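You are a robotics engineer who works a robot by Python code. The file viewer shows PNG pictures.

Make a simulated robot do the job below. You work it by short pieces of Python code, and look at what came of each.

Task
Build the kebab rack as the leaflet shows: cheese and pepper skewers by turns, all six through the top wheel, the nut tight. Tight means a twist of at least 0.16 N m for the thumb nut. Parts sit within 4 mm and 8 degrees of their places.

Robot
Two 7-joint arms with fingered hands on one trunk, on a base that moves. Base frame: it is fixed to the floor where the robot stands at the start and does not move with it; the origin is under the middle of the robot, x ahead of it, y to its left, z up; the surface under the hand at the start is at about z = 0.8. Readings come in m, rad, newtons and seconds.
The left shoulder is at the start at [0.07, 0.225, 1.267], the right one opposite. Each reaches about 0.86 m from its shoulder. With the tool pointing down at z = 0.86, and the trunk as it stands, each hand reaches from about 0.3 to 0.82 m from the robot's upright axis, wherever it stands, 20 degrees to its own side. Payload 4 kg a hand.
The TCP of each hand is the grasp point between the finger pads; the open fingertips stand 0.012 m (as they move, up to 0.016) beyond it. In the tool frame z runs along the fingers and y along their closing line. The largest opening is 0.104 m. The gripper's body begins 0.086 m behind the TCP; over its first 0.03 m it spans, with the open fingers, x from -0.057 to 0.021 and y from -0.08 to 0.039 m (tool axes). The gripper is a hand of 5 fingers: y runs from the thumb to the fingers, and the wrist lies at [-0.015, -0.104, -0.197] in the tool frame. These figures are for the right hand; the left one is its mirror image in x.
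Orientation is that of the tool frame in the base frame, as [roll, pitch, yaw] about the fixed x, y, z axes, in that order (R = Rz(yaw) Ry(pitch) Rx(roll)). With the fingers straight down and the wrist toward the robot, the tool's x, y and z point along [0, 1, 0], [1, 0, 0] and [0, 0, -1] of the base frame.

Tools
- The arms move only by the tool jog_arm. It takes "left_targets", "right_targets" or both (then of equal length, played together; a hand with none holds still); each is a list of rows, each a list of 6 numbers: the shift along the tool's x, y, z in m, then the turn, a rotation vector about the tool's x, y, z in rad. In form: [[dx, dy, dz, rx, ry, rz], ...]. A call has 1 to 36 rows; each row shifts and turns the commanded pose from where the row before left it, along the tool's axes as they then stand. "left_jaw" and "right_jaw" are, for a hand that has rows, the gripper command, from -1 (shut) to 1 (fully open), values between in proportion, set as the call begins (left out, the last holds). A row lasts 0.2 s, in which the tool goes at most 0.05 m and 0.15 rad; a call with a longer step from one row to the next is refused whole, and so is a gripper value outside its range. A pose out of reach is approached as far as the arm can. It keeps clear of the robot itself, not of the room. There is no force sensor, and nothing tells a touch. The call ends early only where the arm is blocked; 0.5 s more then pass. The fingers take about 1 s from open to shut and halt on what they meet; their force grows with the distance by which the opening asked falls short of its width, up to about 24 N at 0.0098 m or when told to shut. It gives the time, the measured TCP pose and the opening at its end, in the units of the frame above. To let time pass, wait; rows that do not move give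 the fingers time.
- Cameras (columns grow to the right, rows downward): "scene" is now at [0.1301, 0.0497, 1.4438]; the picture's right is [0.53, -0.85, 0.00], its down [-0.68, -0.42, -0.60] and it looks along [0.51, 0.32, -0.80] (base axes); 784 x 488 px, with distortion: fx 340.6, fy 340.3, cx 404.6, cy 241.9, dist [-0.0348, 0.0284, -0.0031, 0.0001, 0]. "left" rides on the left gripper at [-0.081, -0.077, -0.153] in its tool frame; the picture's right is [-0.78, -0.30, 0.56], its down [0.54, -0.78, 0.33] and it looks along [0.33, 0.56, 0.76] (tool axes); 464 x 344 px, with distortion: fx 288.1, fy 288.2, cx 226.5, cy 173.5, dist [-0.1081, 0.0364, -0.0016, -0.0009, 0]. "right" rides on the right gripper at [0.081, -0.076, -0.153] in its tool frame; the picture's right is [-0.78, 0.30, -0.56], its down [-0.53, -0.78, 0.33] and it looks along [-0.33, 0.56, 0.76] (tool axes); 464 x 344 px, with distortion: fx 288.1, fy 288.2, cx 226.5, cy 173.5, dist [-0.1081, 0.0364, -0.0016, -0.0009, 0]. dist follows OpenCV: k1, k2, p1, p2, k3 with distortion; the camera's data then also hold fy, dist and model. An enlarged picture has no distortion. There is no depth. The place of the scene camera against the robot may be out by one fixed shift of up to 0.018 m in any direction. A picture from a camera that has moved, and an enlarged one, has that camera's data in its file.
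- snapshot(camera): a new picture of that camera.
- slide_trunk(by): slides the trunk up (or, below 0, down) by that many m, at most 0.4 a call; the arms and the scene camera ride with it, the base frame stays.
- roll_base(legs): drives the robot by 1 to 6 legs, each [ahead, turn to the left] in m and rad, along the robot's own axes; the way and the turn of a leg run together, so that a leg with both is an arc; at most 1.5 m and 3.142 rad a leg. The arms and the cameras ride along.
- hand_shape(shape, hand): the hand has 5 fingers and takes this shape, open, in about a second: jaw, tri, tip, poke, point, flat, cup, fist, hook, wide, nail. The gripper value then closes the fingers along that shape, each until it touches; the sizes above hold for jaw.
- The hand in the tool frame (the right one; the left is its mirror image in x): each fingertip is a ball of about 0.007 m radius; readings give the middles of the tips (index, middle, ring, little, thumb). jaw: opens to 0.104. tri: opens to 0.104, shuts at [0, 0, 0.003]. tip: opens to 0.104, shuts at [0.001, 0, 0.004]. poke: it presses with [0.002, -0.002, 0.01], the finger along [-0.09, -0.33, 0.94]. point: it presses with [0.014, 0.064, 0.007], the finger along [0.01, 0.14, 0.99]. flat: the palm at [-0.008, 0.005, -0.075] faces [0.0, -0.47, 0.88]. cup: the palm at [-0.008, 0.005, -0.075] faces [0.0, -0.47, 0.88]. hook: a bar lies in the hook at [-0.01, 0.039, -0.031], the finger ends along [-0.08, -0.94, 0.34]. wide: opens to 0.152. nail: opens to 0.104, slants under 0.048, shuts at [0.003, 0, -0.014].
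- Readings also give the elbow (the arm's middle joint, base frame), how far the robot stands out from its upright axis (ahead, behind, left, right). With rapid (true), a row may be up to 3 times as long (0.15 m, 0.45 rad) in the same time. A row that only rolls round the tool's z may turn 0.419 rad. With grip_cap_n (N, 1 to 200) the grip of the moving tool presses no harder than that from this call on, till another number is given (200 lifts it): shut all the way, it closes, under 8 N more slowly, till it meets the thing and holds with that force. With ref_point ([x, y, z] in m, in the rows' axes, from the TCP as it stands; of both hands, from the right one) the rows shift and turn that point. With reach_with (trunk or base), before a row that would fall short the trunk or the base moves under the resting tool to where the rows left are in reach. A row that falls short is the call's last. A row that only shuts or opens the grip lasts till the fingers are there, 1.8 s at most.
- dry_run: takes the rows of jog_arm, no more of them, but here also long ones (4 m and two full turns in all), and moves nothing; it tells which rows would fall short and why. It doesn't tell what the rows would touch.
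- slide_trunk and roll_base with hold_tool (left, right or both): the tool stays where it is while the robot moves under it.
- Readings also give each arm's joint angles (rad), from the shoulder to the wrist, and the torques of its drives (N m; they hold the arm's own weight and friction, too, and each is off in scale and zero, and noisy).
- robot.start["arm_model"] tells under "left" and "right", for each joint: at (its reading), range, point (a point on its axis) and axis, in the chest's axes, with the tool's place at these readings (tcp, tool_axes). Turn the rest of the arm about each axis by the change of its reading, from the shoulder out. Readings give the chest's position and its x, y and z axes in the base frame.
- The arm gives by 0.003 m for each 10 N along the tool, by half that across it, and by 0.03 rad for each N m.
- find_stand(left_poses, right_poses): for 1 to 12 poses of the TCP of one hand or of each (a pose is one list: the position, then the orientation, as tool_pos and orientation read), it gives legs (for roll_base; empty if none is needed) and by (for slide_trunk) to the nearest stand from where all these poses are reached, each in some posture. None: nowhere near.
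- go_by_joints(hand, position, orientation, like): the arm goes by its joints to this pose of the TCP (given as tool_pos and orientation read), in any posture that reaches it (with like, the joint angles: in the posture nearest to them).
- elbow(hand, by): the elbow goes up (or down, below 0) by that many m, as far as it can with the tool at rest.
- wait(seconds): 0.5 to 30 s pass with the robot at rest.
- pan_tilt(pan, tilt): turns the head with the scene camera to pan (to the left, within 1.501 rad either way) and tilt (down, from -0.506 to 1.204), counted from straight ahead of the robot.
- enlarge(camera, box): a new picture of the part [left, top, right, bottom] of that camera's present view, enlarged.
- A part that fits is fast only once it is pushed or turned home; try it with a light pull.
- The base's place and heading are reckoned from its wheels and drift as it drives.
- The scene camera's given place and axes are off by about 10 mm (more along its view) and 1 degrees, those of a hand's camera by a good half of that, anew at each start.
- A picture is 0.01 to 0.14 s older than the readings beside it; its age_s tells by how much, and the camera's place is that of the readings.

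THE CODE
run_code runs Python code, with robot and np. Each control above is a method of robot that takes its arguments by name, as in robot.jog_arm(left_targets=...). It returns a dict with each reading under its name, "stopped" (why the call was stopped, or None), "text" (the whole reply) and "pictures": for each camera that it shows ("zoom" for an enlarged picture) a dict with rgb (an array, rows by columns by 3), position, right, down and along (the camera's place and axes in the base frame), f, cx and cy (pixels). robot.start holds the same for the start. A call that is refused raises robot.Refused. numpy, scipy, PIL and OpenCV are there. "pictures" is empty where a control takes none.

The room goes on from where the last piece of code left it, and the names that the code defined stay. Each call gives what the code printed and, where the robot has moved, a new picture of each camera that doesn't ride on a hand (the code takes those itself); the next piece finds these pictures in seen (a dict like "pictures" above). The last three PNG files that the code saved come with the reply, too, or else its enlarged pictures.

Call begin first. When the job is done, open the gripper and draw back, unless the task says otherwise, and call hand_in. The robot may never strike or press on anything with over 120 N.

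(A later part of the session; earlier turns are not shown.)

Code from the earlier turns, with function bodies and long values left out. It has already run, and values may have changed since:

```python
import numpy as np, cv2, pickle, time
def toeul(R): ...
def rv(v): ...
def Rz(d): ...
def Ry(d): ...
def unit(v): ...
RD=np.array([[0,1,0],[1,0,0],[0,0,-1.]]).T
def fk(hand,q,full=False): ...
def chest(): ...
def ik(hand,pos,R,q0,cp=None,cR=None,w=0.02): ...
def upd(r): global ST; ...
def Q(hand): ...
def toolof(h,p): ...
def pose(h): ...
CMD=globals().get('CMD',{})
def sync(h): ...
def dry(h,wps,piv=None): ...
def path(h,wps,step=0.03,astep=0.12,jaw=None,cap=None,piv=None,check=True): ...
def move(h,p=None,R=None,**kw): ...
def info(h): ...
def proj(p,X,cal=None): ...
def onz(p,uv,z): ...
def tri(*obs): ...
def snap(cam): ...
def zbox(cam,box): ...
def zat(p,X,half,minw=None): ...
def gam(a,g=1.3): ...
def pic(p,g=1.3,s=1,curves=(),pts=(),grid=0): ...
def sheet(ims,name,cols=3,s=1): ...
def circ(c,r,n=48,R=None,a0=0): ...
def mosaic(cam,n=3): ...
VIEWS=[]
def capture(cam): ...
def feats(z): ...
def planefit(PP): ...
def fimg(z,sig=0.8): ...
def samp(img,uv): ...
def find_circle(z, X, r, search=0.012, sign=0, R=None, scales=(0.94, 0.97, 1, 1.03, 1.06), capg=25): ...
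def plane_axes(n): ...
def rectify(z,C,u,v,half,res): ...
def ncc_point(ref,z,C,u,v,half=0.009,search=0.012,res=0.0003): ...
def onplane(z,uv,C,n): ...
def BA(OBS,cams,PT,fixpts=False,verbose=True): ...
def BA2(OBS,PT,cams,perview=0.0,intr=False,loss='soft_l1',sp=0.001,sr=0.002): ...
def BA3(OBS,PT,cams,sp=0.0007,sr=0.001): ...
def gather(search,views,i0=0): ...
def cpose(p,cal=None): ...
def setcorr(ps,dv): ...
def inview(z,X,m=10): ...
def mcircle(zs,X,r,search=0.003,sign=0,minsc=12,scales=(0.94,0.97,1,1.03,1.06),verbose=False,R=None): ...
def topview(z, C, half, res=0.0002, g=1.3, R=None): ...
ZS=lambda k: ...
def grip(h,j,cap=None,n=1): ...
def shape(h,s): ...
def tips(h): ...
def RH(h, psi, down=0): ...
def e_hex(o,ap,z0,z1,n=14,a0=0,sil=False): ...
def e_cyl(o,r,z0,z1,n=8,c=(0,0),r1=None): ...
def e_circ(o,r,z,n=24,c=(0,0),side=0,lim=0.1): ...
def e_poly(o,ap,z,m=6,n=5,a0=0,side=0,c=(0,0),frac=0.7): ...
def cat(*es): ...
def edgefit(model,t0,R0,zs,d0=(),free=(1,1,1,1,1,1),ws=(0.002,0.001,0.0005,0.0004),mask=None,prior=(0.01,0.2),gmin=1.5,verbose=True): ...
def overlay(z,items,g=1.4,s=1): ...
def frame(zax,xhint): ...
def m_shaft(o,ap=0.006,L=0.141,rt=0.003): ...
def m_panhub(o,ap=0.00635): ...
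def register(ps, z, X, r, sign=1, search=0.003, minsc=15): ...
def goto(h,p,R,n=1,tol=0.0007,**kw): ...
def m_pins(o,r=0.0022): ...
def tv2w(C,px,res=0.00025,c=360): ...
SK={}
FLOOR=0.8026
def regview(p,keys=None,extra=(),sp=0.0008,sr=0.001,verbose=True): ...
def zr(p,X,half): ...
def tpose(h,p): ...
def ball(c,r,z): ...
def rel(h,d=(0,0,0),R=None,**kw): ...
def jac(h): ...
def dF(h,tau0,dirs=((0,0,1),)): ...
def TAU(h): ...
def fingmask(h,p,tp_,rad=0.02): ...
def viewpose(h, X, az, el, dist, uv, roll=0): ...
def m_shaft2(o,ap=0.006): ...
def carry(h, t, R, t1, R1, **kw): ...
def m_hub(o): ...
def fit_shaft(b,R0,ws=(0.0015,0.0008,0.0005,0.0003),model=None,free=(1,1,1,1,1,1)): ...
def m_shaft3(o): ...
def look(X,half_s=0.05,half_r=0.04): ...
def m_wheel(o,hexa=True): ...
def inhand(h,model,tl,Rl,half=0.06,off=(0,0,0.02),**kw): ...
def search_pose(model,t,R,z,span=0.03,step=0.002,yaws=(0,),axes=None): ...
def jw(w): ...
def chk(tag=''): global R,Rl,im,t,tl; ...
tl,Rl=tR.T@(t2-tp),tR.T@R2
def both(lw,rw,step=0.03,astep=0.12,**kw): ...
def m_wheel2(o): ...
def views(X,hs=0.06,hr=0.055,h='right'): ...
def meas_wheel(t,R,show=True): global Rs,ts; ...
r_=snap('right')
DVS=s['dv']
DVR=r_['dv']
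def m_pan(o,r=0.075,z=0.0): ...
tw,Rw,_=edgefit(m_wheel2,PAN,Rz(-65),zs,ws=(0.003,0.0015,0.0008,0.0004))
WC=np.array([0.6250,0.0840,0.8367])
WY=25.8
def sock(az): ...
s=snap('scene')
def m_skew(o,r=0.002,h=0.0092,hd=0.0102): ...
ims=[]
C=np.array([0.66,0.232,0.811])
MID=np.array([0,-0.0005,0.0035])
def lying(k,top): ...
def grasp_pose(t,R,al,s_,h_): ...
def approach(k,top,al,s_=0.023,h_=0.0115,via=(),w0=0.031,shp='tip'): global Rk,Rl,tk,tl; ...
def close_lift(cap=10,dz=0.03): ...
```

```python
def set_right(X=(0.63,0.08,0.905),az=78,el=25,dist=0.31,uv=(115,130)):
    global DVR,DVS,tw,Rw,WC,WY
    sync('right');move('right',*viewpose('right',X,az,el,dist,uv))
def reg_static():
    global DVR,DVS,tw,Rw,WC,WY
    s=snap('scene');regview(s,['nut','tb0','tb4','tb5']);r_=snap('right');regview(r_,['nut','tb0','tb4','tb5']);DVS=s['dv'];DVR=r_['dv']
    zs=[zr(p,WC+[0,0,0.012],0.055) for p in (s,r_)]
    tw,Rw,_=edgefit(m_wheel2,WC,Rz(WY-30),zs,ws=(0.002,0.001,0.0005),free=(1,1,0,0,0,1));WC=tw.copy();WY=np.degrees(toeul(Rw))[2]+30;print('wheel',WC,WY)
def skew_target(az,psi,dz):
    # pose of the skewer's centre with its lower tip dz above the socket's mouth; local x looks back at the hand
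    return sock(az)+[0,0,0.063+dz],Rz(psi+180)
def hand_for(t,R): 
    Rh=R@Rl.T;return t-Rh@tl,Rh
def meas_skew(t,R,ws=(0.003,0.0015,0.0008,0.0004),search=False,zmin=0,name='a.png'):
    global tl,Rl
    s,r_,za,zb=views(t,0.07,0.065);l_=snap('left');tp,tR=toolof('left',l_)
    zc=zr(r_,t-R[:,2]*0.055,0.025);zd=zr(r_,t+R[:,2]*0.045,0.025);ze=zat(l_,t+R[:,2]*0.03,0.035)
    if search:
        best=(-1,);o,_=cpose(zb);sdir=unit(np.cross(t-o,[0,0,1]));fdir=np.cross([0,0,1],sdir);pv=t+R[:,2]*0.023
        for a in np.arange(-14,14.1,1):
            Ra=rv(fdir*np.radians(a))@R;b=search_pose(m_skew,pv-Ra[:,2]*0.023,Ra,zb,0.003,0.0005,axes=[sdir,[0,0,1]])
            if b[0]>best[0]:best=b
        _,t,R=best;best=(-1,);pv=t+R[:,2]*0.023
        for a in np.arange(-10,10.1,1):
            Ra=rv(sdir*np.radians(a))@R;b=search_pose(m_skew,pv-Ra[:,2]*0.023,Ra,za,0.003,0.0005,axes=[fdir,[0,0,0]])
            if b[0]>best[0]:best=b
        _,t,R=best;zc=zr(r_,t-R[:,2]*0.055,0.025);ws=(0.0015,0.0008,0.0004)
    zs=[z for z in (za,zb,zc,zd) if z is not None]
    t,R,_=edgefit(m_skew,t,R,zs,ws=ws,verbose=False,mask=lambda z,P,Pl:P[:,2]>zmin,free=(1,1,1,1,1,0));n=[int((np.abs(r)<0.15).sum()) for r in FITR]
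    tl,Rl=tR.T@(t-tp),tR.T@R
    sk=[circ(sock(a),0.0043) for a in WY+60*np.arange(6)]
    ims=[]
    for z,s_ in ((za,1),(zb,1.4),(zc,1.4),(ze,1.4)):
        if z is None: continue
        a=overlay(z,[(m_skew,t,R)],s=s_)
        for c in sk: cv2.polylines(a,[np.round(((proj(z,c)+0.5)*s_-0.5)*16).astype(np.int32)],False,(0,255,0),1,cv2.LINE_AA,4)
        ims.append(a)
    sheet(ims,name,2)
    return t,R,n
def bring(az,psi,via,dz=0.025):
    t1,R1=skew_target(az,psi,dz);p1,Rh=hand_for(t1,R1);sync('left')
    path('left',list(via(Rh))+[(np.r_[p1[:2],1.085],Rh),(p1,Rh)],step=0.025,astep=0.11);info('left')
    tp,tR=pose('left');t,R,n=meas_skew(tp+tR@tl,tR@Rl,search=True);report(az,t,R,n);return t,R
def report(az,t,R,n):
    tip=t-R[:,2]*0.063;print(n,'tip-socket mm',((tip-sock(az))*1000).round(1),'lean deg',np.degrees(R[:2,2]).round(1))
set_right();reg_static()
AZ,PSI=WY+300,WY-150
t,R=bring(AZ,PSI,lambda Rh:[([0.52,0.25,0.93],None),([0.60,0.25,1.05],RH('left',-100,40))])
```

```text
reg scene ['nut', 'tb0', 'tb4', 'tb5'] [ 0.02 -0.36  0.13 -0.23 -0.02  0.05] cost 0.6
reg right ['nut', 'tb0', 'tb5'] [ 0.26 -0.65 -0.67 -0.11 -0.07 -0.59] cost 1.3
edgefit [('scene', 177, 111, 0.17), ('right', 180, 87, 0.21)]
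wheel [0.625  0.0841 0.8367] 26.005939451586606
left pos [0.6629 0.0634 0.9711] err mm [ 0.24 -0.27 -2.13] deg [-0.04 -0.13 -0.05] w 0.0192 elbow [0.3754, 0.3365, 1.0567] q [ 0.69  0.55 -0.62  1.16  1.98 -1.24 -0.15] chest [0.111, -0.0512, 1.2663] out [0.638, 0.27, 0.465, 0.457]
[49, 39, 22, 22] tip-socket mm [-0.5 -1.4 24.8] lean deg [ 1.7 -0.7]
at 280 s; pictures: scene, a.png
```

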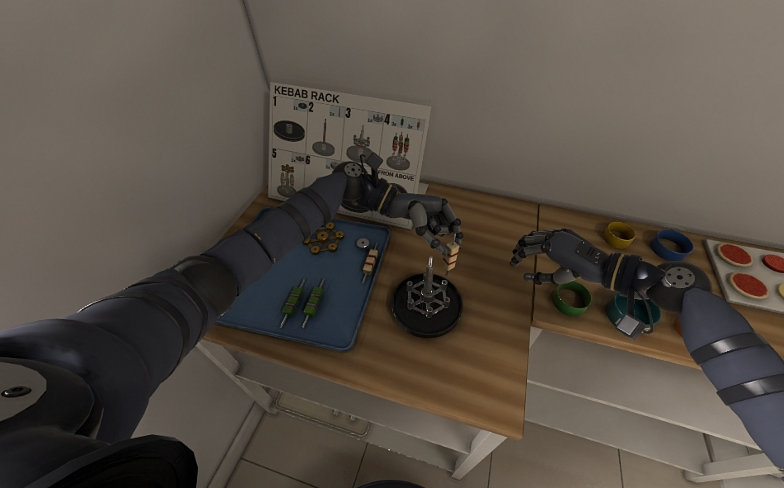

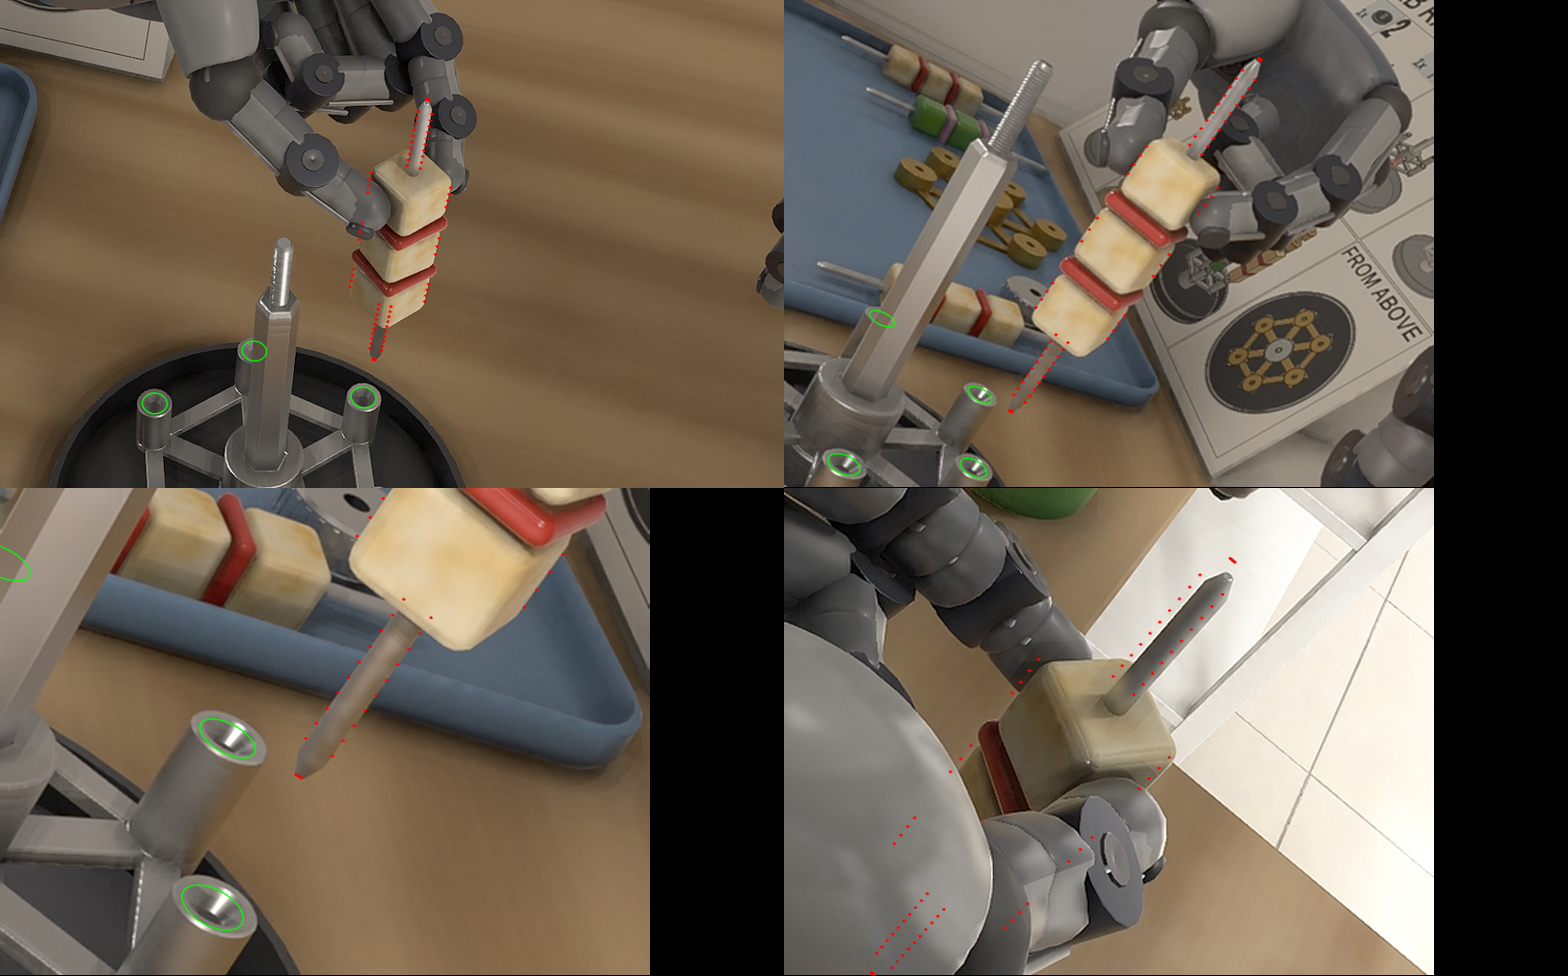

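```python
def upright(R): 
    a=np.cross(R[:,2],[0,0,1.]);n=np.linalg.norm(a);return rv(a/max(n,1e-9)*np.arcsin(min(n,1)))@R
def insert(az,t,R,depth=0.018):
    for dz in (0.008,0.002):
        t1=sock(az)+[0,0,0.063+dz];R1=upright(R);carry('left',t,R,t1,R1,step=0.006,check=False)
        t,R,n=meas_skew(t1,R1,zmin=0.862);report(az,t,R,n)
    for i in range(2):
        e=(t-R[:,2]*0.063-sock(az))[:2]
        if np.linalg.norm(e)<0.0013: break
        rel('left',np.r_[-e*0.7,0]);t,R,n=meas_skew(t-np.r_[e*0.7,0],R,zmin=0.862);report(az,t,R,n)
    tau0=TAU('left')
    for i in range(8):
        d_=sock(az)[2]-(t[2]-0.063)
        if d_>depth-0.001: break
        e=(t+R[:,2]*0.023-sock(az))[:2] if d_>0.003 else (t-R[:,2]*0.063-sock(az))[:2]
        d=np.r_[-e*0.5,-min(0.004,depth-d_)];rel('left',d);f=dF('left',tau0)[0];print('f %.1f'%f,end=' ')
        z0=t[2];t,R,n=meas_skew(t+d,R,zmin=0.862);report(az,t,R,n)
        if f>2.5 or np.linalg.norm(R[:2,2])>0.09: print('resistance');break
    return t,R
t,R=insert(AZ,t,R)
```

```text
[51, 38, 21, 26] tip-socket mm [0.1 0.3 8.3] lean deg [-0.  -0.1]
[51, 41, 17, 26] tip-socket mm [0.4 0.3 1.1] lean deg [ 0.1 -0.1]
f -0.3 [50, 42, 18, 26] tip-socket mm [-0.5 -0.2 -2.3] lean deg [ 0.1 -0.1]
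f -0.1 [45, 37, 17, 26] tip-socket mm [-0.  -0.3 -6.1] lean deg [ 0.1 -0.1]
f -0.4 [46, 34, 12, 26] tip-socket mm [ -0.    0.2 -10.7] lean deg [-0.1  0.4]
f 0.2 [38, 31, 10, 26] tip-socket mm [  0.2  -0.  -14.6] lean deg [-0.1  0.1]
f -0.1 [39, 33, 5, 26] tip-socket mm [ -0.3  -0.2 -18. ] lean deg [-0.4 -0.1]
at 285 s; pictures: scene, a.png
```

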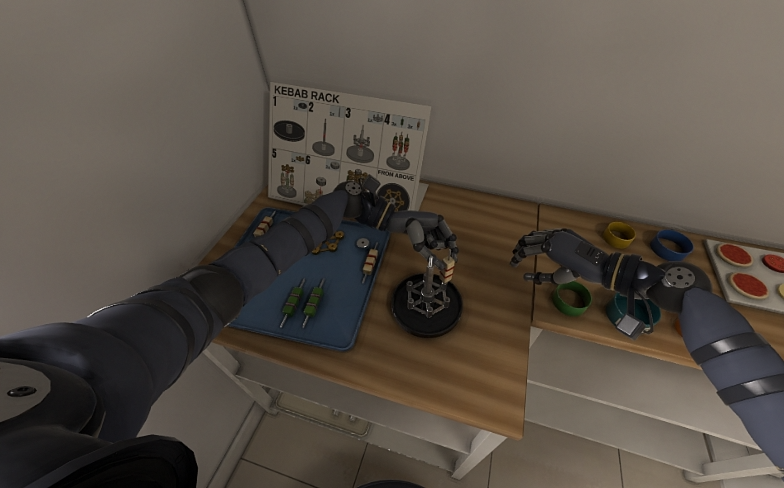

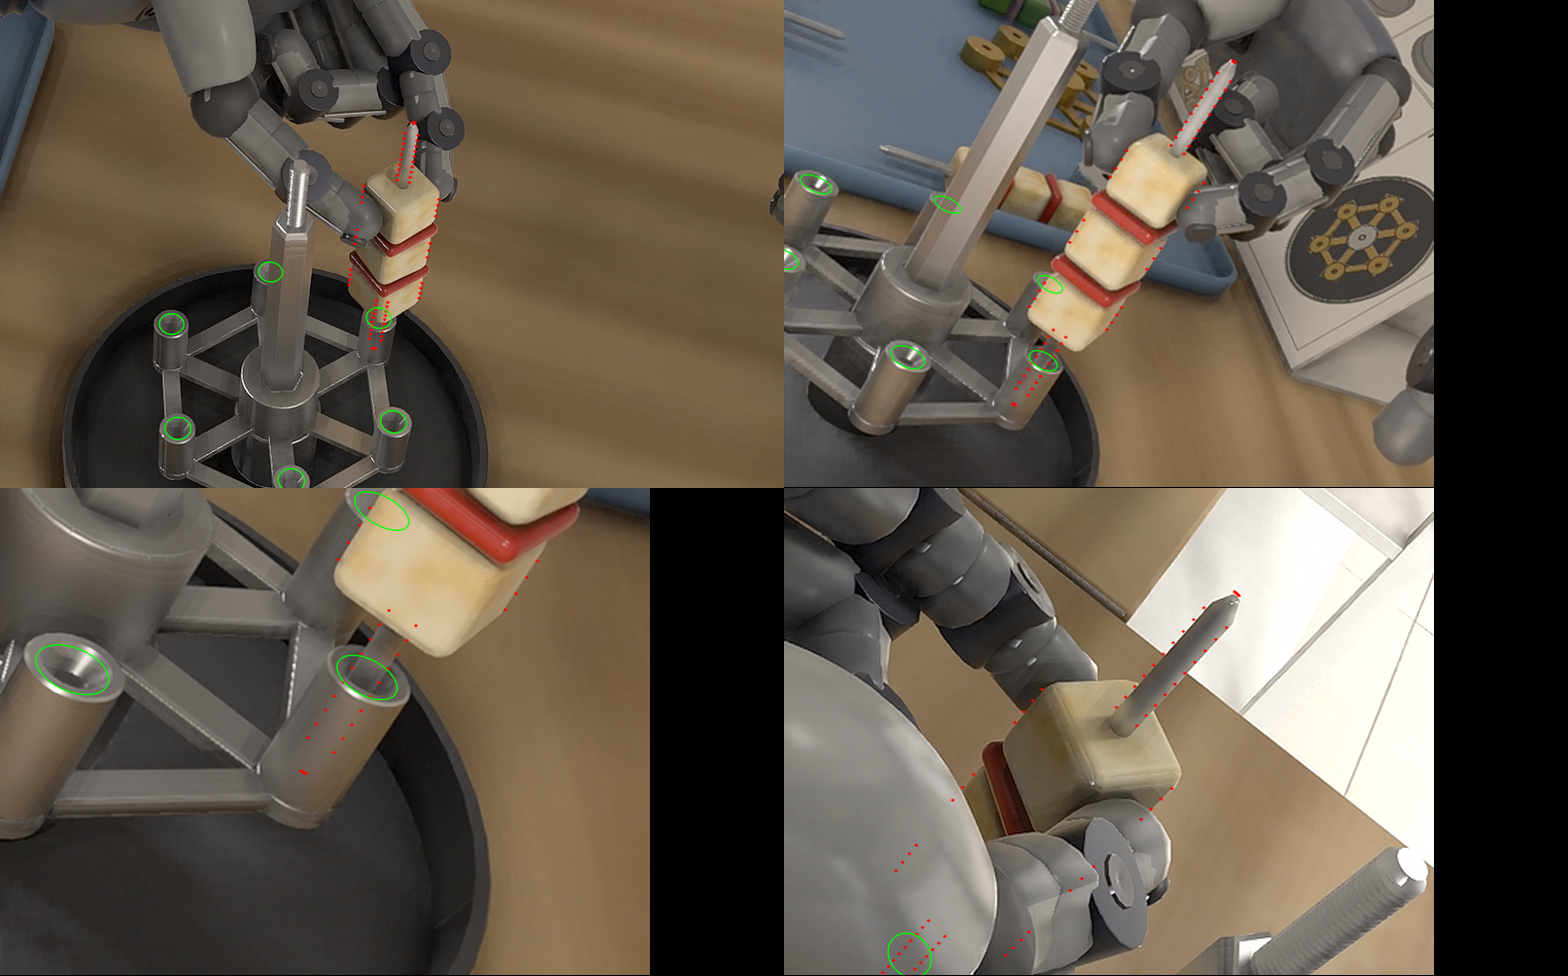

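```python
def m_skew2(o):
    return cat(m_skew(o),*[e_poly(o,0.0092,z+0.002,m=4,n=6,a0=45,side=1,frac=0.6) for z in (-0.0115,0.0115)])
def release(psi,w=0.027,back=0.05):
    grip('left',jw(w),cap=200,n=2);tp,tR=sync('left');b=-np.array([np.cos(np.radians(psi)),np.sin(np.radians(psi)),0])
    path('left',[(tp+b*0.02,None),(tp+b*back+[0,0,0.01],None),(tp+b*(back+0.03)+[0,0,0.09],None)],step=0.012)
STAND={}
def standing(az,name='a.png',R0=None):
    t=sock(az)+[0,0,0.063-0.021];R=Rz(az) if R0 is None else R0
    s,r_,za,zb=views(t,0.07,0.065);zd=zr(r_,t+R[:,2]*0.035,0.035)
    m=lambda z,P,Pl:P[:,2]>0.865
    t,R,_=edgefit(m_skew,t,R,[za,zb,zd],ws=(0.003,0.0015,0.0008),verbose=False,mask=m,free=(1,1,1,1,1,0))
    t,R,_=edgefit(m_skew2,t,R,[za,zb,zd],ws=(0.0015,0.0008,0.0004),verbose=False,mask=m)
    roll=(np.degrees(np.arctan2(R[1,0],R[0,0]))-az+45)%90-45
    print('az %.0f'%(az%360),FITN,'tip-socket',((t-R[:,2]*0.063-sock(az))*1000).round(1),'top off',((t+R[:,2]*0.063-sock(az))[:2]*1000).round(1),'roll %.1f'%roll);STAND[round(az%360)]=(t,R)
    sheet([overlay(za,[(m_skew2,t,R)]),overlay(zb,[(m_skew2,t,R)],s=1.4)],name,2)
rel('left',[0,0,-0.002]);release(PSI);standing(AZ)
```

```text
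az 326 133 tip-socket [  0.3  -0.  -21.2] top off [-2.5  0.7] roll 1.1
at 290 s; pictures: scene, a.png
```

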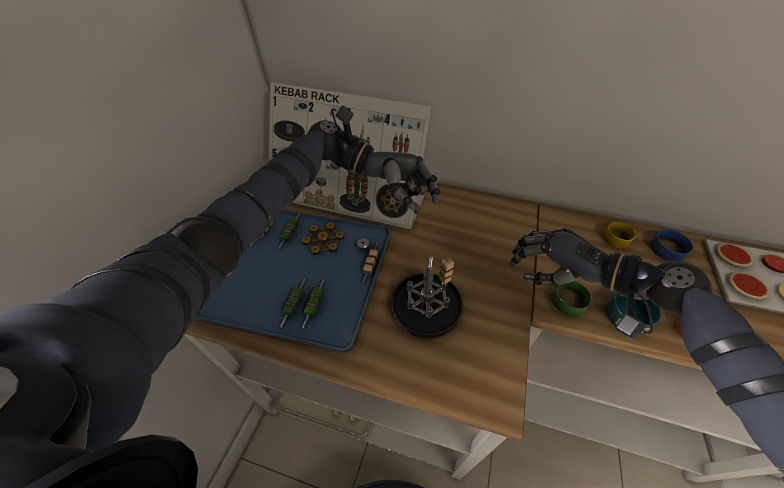

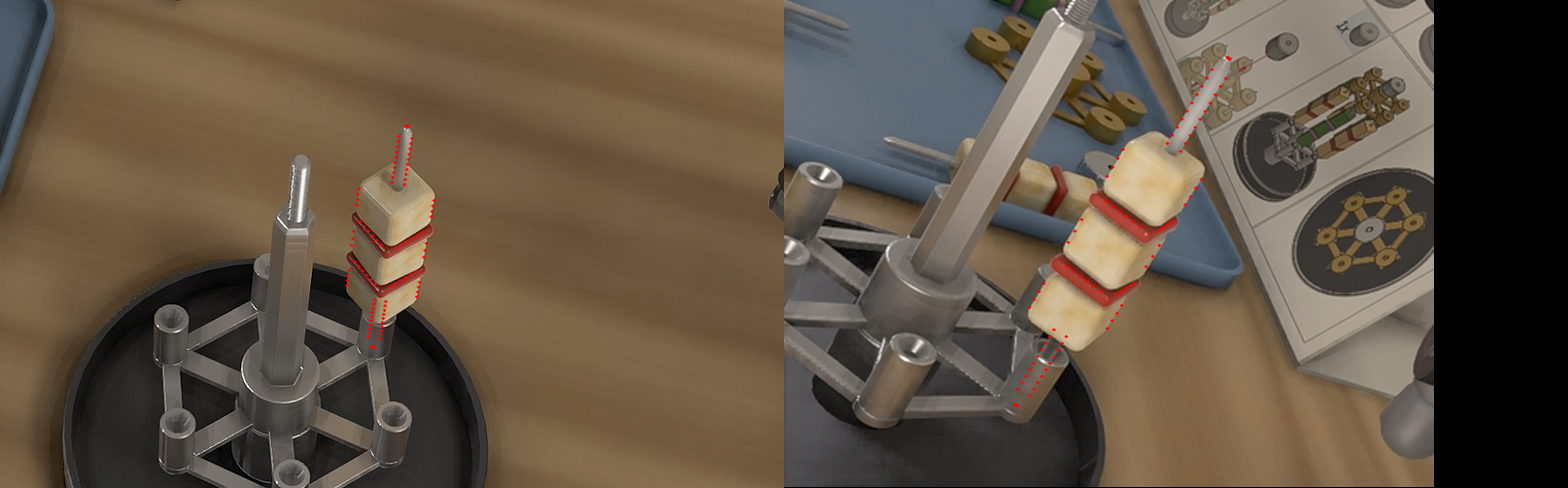

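```python
approach('g1',-1,25,s_=0.024,h_=0.012,w0=0.029,via=[([0.60,0.26,1.03],RH('left',-100,45)),([0.54,0.32,0.97],Rz(-75)@RD)])
```

```text
hover 0.6 32 [ 1.5 -1.1  0. ]
down f 0.3 27 tips in skewer frame [[1.9, -23.2, 24.4], [2.7, 20.9, 24.2]]
left pos [0.4892 0.3416 0.8181] err mm [0.64 0.14 0.35] deg [ 0.08 -0.1  -0.14] w 0.0257 elbow [0.193, 0.502, 1.2253] q [ 0.02  1.49 -0.86  1.81  2.51 -0.31 -2.27] chest [0.1114, -0.0507, 1.266] out [0.637, 0.27, 0.615, 0.457]
at 298 s; pictures: scene, a.png
```

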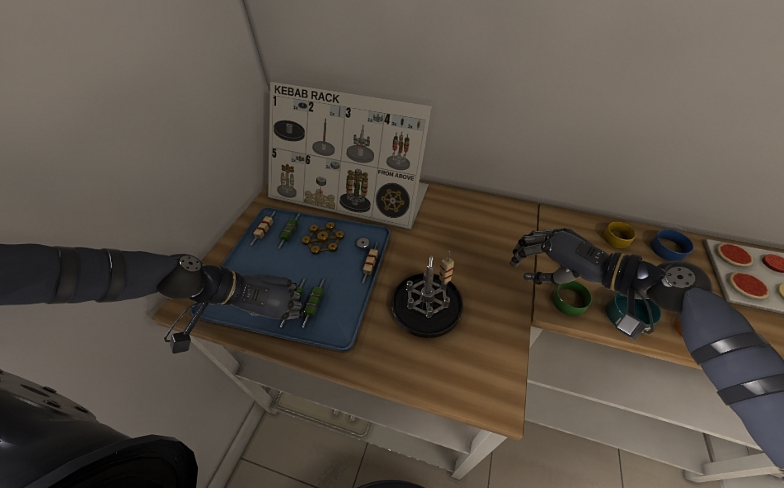

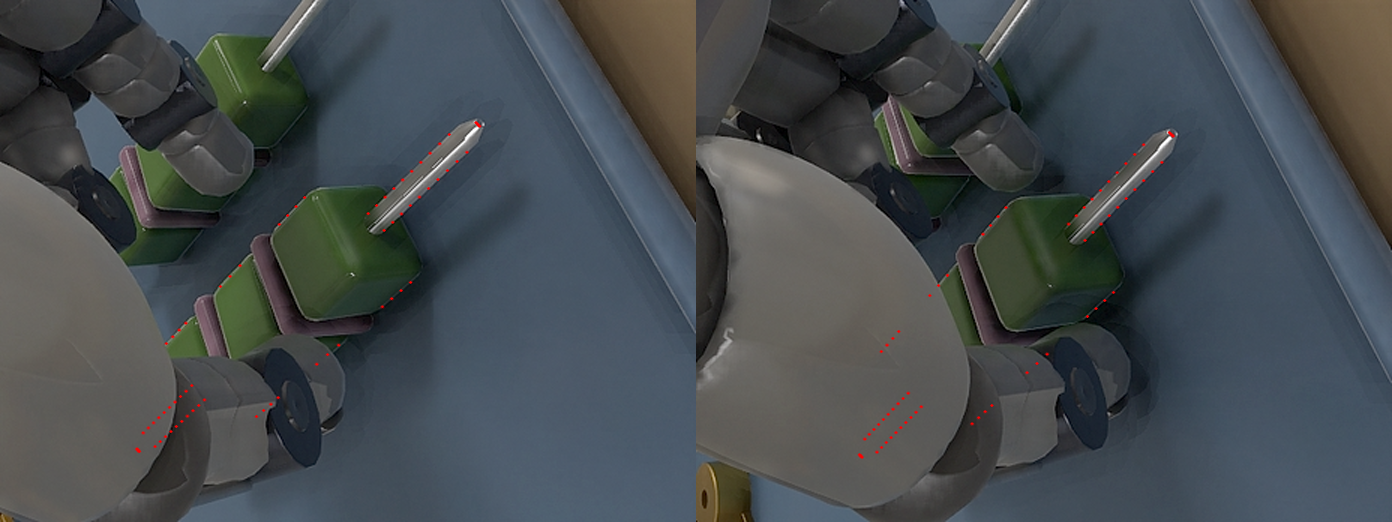

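```python
close_lift();import shutil;shutil.copy('a.png','b.png')
def to_measure(P=(0.56,0.10,1.0),psi=-64,via=()):
    p1,Rh=hand_for(np.array(P),Rz(psi+180));sync('left');tp,tR=CMD['left']
    path('left',[(tp+[0,0,0.05],None)]+list(via)+[(p1,Rh)],step=0.025,astep=0.11);info('left')
    tp,tR=pose('left');t,R,n=meas_skew(tp+tR@tl,tR@Rl,search=True);print(n,t,np.degrees(R[:2,2]).round(1));return t,R
t,R=to_measure((0.555,0.09,0.985),via=[([0.54,0.26,0.99],RH('left',-85,55))])
```

```text
width 0.0211 0.0212 [[-1.0, 15.2, 3.0], [-0.8, -15.6, 2.2]]
left pos [0.5559 0.0953 1.0115] err mm [2.38 0.   0.36] deg [0.1  0.1  0.47] w 0.0209 elbow [0.2298, 0.4768, 1.1461] q [ 0.3   1.22 -0.99  2.38 -0.38 -0.68  2.7 ] chest [0.1112, -0.0506, 1.2661] out [0.637, 0.27, 0.601, 0.458]
[47, 26, 21] [0.5575 0.0904 0.9865] [0.8 0.9]
at 308 s; pictures: scene, b.png, a.png
```

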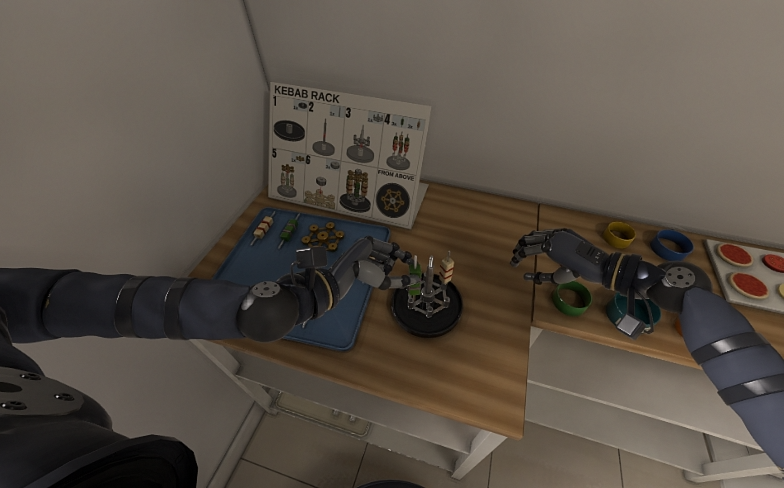

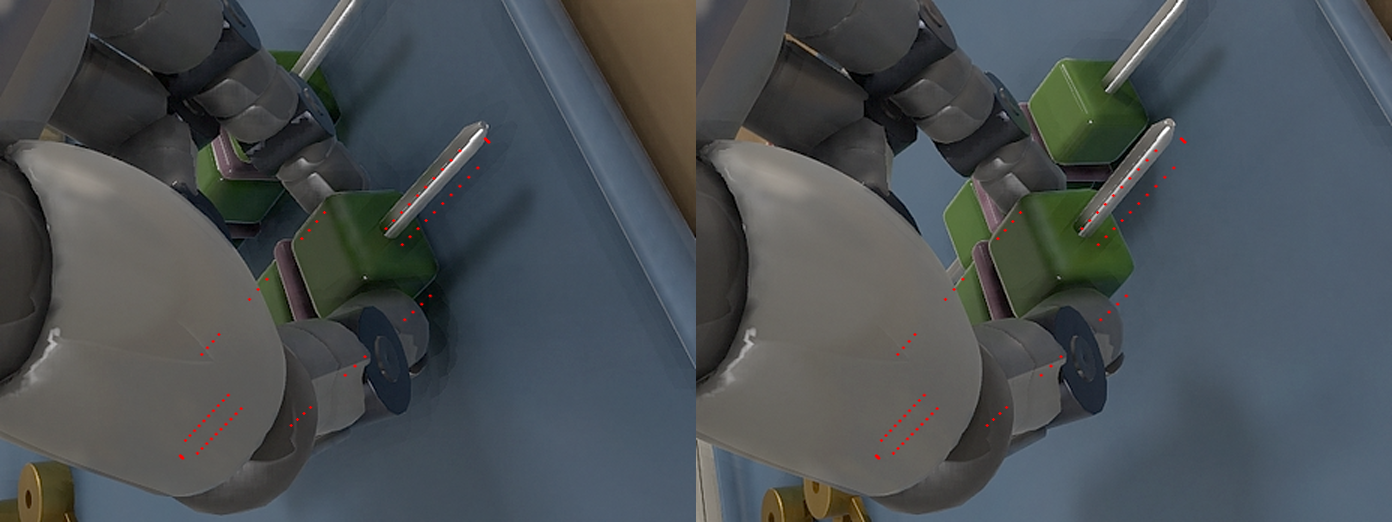

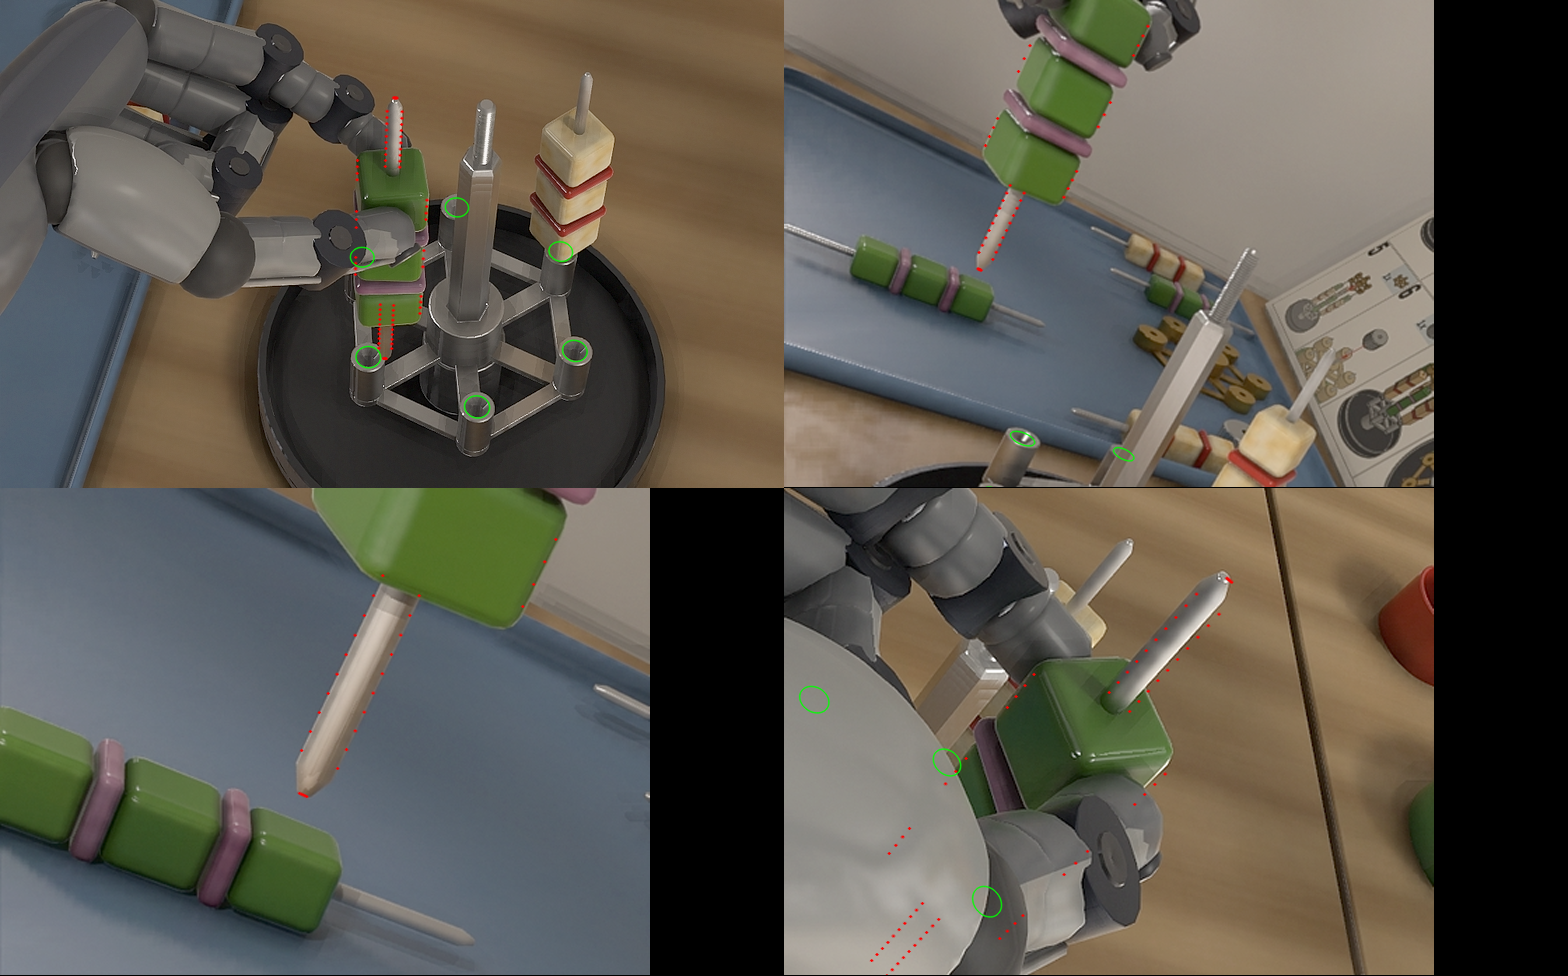

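```python
upd(robot.elbow(hand='left',by=-0.12));sync('left');info('left')
AZ,PSI=WY+240,WY-30
t1,R1=skew_target(AZ,PSI,0.025);p1,Rh=hand_for(t1,R1)
print(dry('left',[([0.56,0.06,1.03],Rh),(p1+[0,0,0.03],Rh),(p1,Rh),(p1-[0,0,0.046],Rh)]))
print(ik('left',p1-[0,0,0.046],Rh,Q('left')))
print(fk('right',Q('right'),True)[2]+chest()[0],pose('right')[0])
```

```text
left pos [0.5559 0.0954 1.0118] err mm [0. 0. 0.] deg [0. 0. 0.] w 0.0209 elbow [0.1317, 0.3942, 1.0271] q [-0.27  0.74 -0.22  2.38  0.23 -0.63  1.71] chest [0.1091, -0.0508, 1.266] out [0.637, 0.27, 0.522, 0.458]
every row is in reach
left fingertips at the last pose, as now bent (base frame): [[0.62, 0.058, 0.927], [0.56, 0.045, 0.945], [0.547, 0.043, 0.933], [0.537, 0.043, 0.924], [0.617, 0.028, 0.926]]
(array([-0.0088, -0.051 , -0.7008,  1.8052, -1.2198, -1.4302,  2.5109]), np.float64(4.275227817608074e-10), np.float64(1.8412190854091905e-08), array([[ 0.1787,  0.1041,  1.2662],
       [ 0.1787,  0.1741,  1.2662],
       [ 0.1779,  0.1691,  1.1673],
       [ 0.1912,  0.1447,  0.9372],
       [ 0.2686,  0.0797,  0.9433],
       [ 0.4259, -0.0497,  0.9976],
       [ 0.4677, -0.0191,  0.9792]]))
[[ 0.1789 -0.206   1.2661]
 [ 0.1789 -0.276   1.266 ]
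 [ 0.2359 -0.3251  1.2018]
 [ 0.3838 -0.4268  1.055 ]
 [ 0.4751 -0.3842  1.0454]
 [ 0.6505 -0.2676  1.0531]
 [ 0.664  -0.2175  1.035 ]] [ 0.6872 -0.0733  0.949 ]
at 309 s; pictures: scene
```

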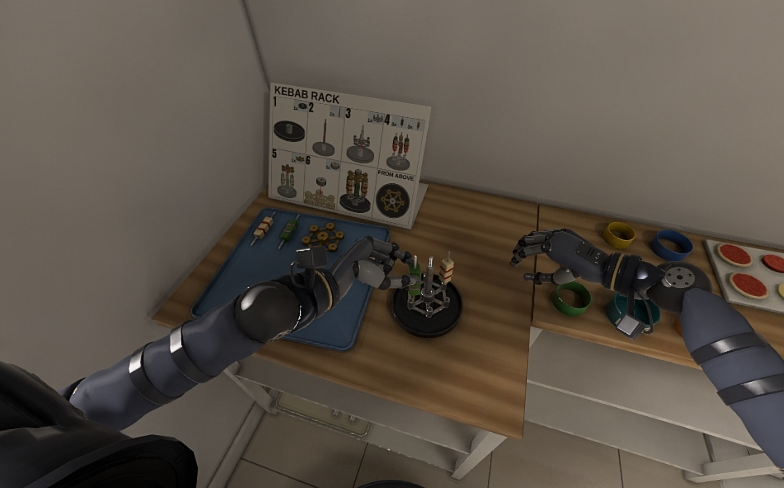

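```python
USE={'scene','right'}
def meas_skew(t,R,ws=(0.003,0.0015,0.0008,0.0004),search=False,zmin=0,name='a.png'):
    global tl,Rl
    s,r_,za,zb=views(t,0.07,0.065);l_=snap('left');tp,tR=toolof('left',l_)
    if search:
        best=(-1,);o,_=cpose(zb);sdir=unit(np.cross(t-o,[0,0,1]));fdir=np.cross([0,0,1],sdir);pv=t+R[:,2]*0.023
        for a in np.arange(-14,14.1,1):
            Ra=rv(fdir*np.radians(a))@R;b=search_pose(m_skew,pv-Ra[:,2]*0.023,Ra,zb,0.003,0.0005,axes=[sdir,[0,0,1]])
            if b[0]>best[0]:best=b
        _,t,R=best;best=(-1,);pv=t+R[:,2]*0.023
        for a in np.arange(-10,10.1,1):
            Ra=rv(sdir*np.radians(a))@R;b=search_pose(m_skew,pv-Ra[:,2]*0.023,Ra,za,0.003,0.0005,axes=[fdir,[0,0,0]])
            if b[0]>best[0]:best=b
        _,t,R=best;ws=(0.0015,0.0008,0.0004)
    zc=zr(r_,t-R[:,2]*0.055,0.025);zd=zr(r_,t+R[:,2]*0.045,0.025);ze=zat(l_,t+R[:,2]*0.03,0.035)
    zs=[z for z in (za,zb,zc,zd,ze) if z is not None and z['cam'] in USE]
    t,R,_=edgefit(m_skew,t,R,zs,ws=ws,verbose=False,mask=lambda z,P,Pl:(P[:,2]>zmin)&((Pl[:,2]>0.02)|(z['cam']!='left')),free=(1,1,1,1,1,0));n=[int((np.abs(r)<0.15).sum()) for r in FITR]
    tl,Rl=tR.T@(t-tp),tR.T@R
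    sk=[circ(sock(a),0.0043) for a in WY+60*np.arange(6)]
    ims=[]
    for z,s_ in ((za,1),(zb,1.4),(zc,1.4),(ze,1.4)):
        if z is None: continue
        a=overlay(z,[(m_skew,t,R)],s=s_)
        for c in sk:
            q=proj(z,c)
            if np.abs(q).max()<5000: cv2.polylines(a,[np.round(((q+0.5)*s_-0.5)*16).astype(np.int32)],False,(0,255,0),1,cv2.LINE_AA,4)
        ims.append(a)
    sheet(ims,name,2)
    return t,R,n
path('left',[([0.555,p1[1],1.02],Rh),([p1[0],p1[1],1.01],Rh),(p1,Rh)],step=0.02,astep=0.1);info('left')
USE={'left','right'};tp,tR=pose('left');t,R,n=meas_skew(tp+tR@tl,tR@Rl);report(AZ,t,R,n)
```

```text
left pos [0.6159 0.0443 0.9746] err mm [-1.23  1.47  0.9 ] deg [-0.24 -0.35  0.01] w 0.0209 elbow [0.2178, 0.1588, 0.9392] q [ 0.07 -0.01 -0.77  1.92 -1.15 -1.57  2.42] chest [0.1099, -0.0512, 1.268] out [0.638, 0.27, 0.308, 0.458]
[20, 14, 6, 15] tip-socket mm [ 0.6 -1.1 26. ] lean deg [-1.2  1.6]
at 313 s; pictures: scene, a.png
```

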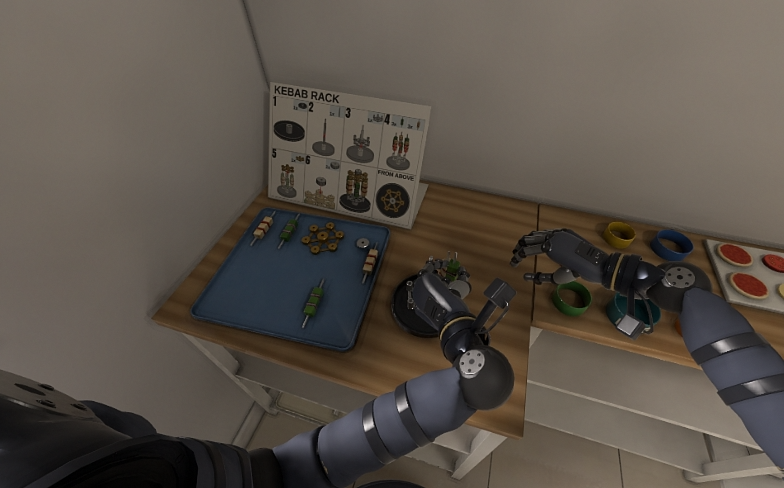

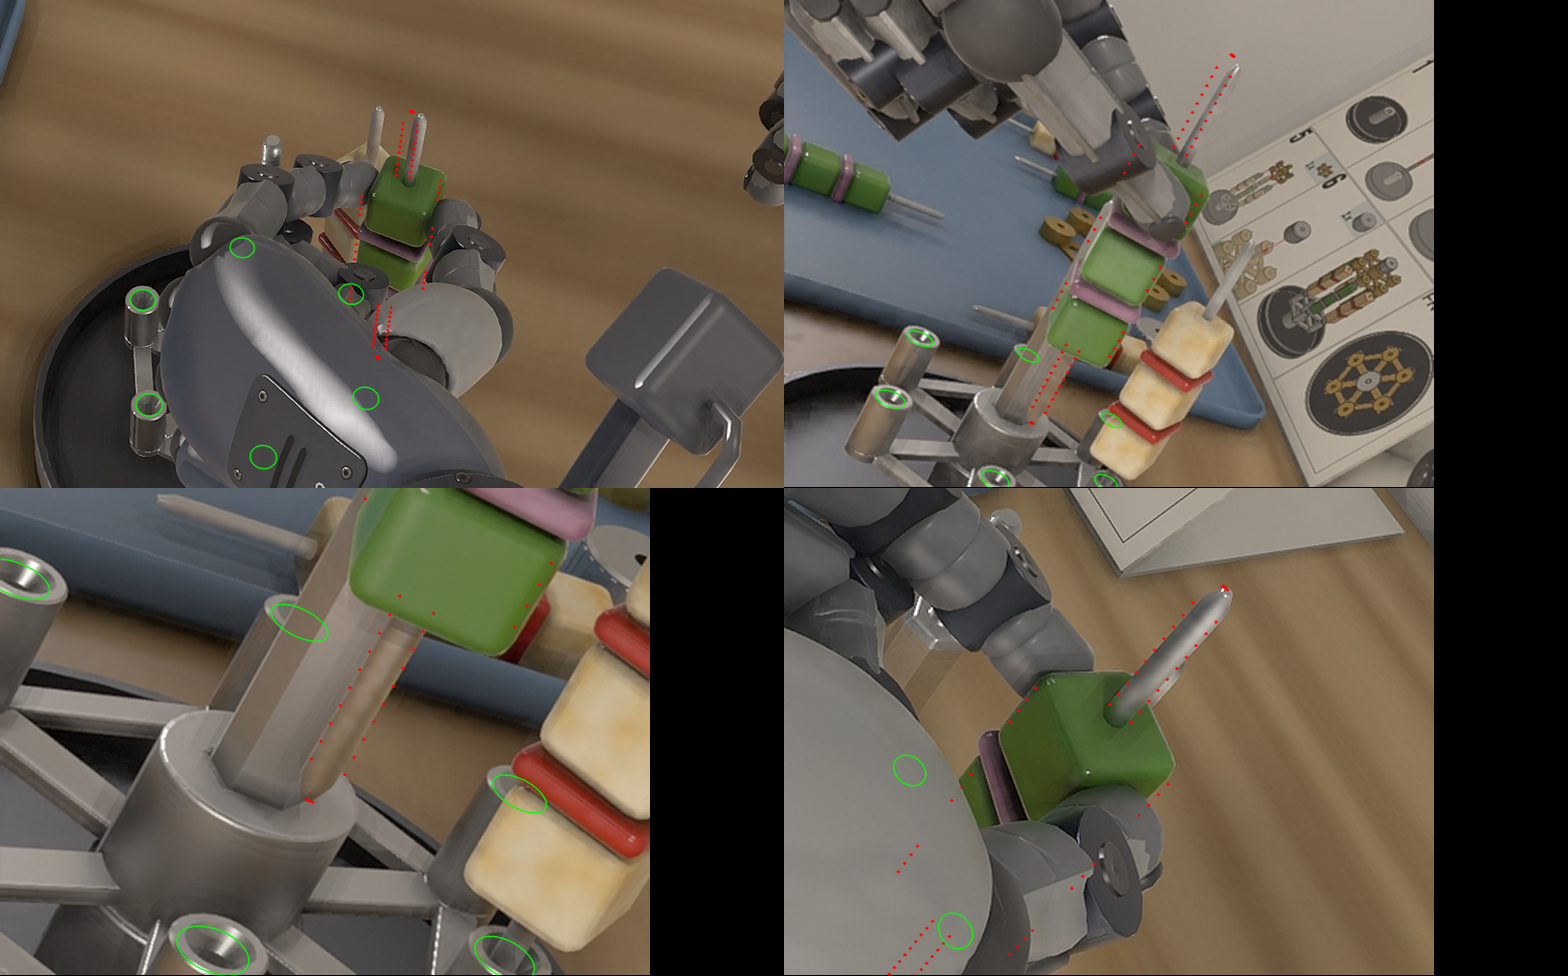

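```python
import inspect
VIS={'scene':(-0.01,1),'right':(-1,1),'left':(0.02,1)}
def meas_skew(t,R,ws=(0.003,0.0015,0.0008,0.0004),search=False,zmin=0,name='a.png'):
    global tl,Rl
    s,r_,za,zb=views(t,0.07,0.065);l_=snap('left');tp,tR=toolof('left',l_)
    def vm(cam):
        def f(o):
            P,T,Vv=m_skew2(o);return P,T,Vv&(P[:,2]>VIS[cam][0])&(P[:,2]<VIS[cam][1])
        return f
    if search:
        o,_=cpose(zb);sdir=unit(np.cross(t-o,[0,0,1]));fdir=np.cross([0,0,1],sdir)
        for it in range(2):
            best=(-1,);pv=t+R[:,2]*0.023
            for a in (np.arange(-12,12.1,1) if it==0 else np.arange(-2,2.1,0.5)):
                Ra=rv(fdir*np.radians(a))@R;b=search_pose(vm('right'),pv-Ra[:,2]*0.023,Ra,zb,0.003,0.0005,axes=[sdir,[0,0,1]])
                if b[0]>best[0]:best=b
            _,t,R=best;best=(-1,);pv=t+R[:,2]*0.023;vd=unit(pv-o)
            for a in (np.arange(-8,8.1,1) if it==0 else np.arange(-2,2.1,0.5)):
                Ra=rv(sdir*np.radians(a))@R;b=search_pose(vm('scene'),pv-Ra[:,2]*0.023,Ra,za,0.004,0.0005,axes=[vd,[0,0,0]])
                if b[0]>best[0]:best=b
            _,t,R=best
        ws=(0.001,0.0006,0.0004)
    zc=zr(r_,t-R[:,2]*0.055,0.025);zd=zr(r_,t+R[:,2]*0.045,0.025);ze=zat(l_,t+R[:,2]*0.03,0.035)
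    zs=[z for z in (za,zb,zc,zd,ze) if z is not None and z['cam'] in USE]
    t,R,_=edgefit(m_skew2,t,R,zs,ws=ws,verbose=False,mask=lambda z,P,Pl:(P[:,2]>zmin)&(Pl[:,2]>VIS[z['cam']][0])&(Pl[:,2]<VIS[z['cam']][1]),free=(1,1,1,1,1,0));n=[int((np.abs(r)<0.15).sum()) for r in FITR]
    tl,Rl=tR.T@(t-tp),tR.T@R
    sk=[circ(sock(a),0.0043) for a in WY+60*np.arange(6)]
    ims=[]
    for z,s_ in ((za,1),(zb,1.4),(zc,1.4),(ze,1.4)):
        if z is None: continue
        a=overlay(z,[(m_skew2,t,R)],s=s_)
        for c in sk:
            q=proj(z,c)
            if np.abs(q).max()<5000: cv2.polylines(a,[np.round(((q+0.5)*s_-0.5)*16).astype(np.int32)],False,(0,255,0),1,cv2.LINE_AA,4)
        ims.append(a)
    sheet(ims,name,2)
    return t,R,n
USE={'scene','right'};t,R,n=meas_skew(t,upright(R),search=True);report(AZ,t,R,n)
```

```text
[25, 36, 17, 27] tip-socket mm [-0.2 -2.2 21.5] lean deg [0.3 1.1]
at 313 s; pictures: a.png
```

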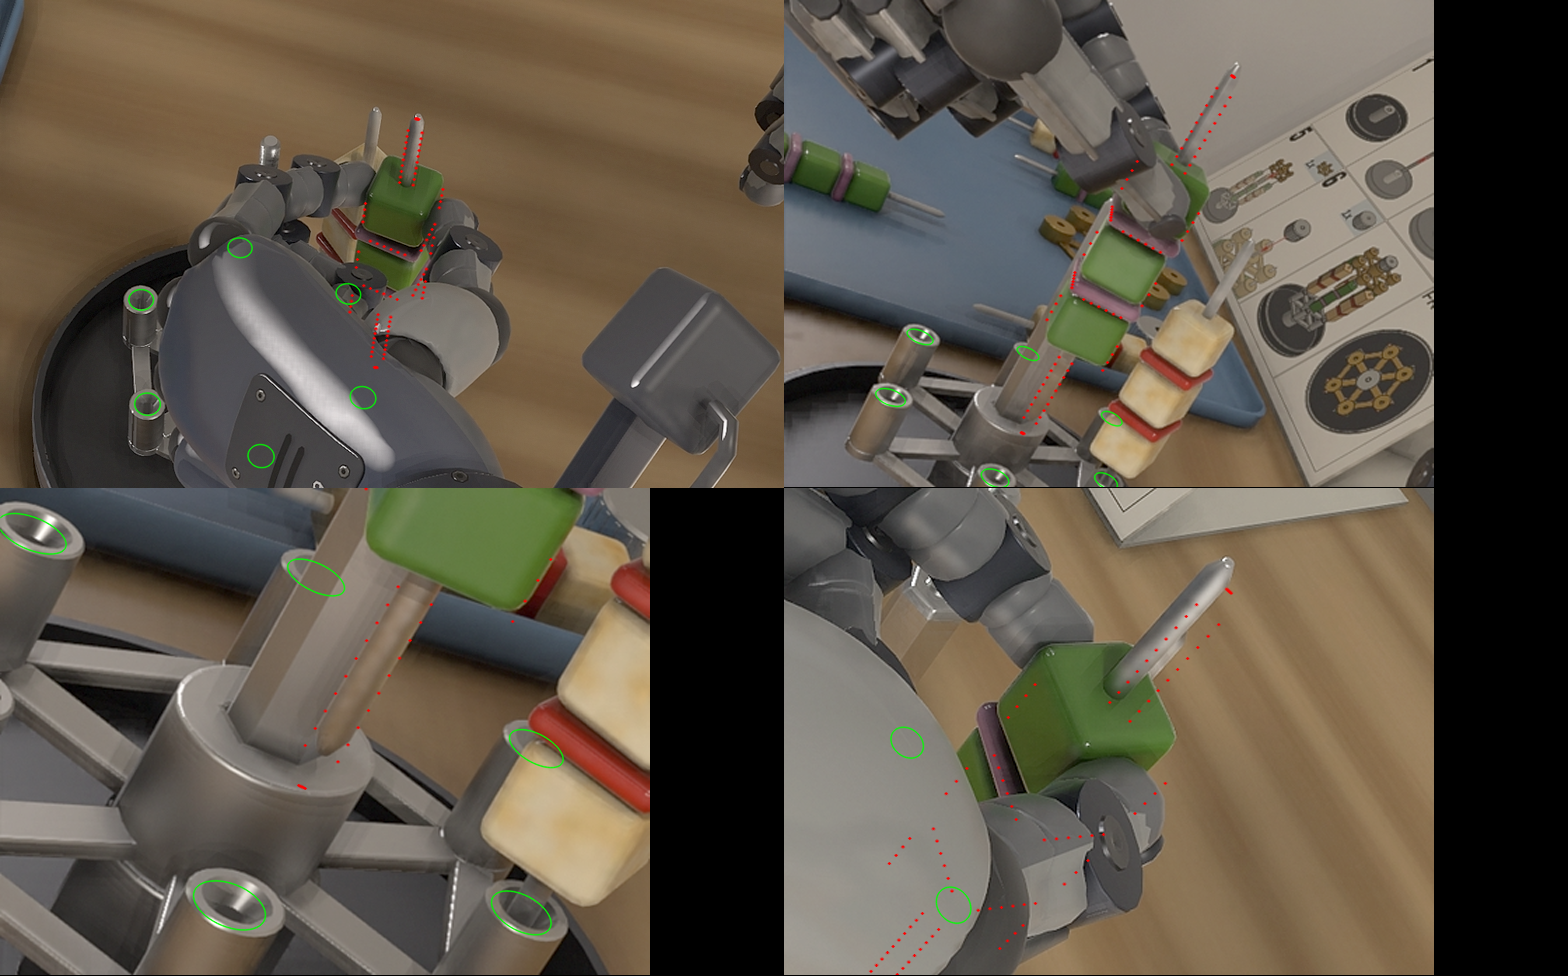

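```python
def m_skew2(o):
    return cat(m_skew(o),*[e_poly(o,ap,z+dz,m=4,n=6,a0=45,side=1,frac=0.6) for z in (-0.0115,0.0115) for ap,dz in ((0.0093,0.002),(0.0097,-0.0019))])
t,R,n=meas_skew(t+[0,0,0.0035],upright(R),search=True);report(AZ,t,R,n)
```

```text
[35, 59, 22, 30] tip-socket mm [ 0.4 -0.  25.2] lean deg [0. 0.]
at 313 s; pictures: a.png
```

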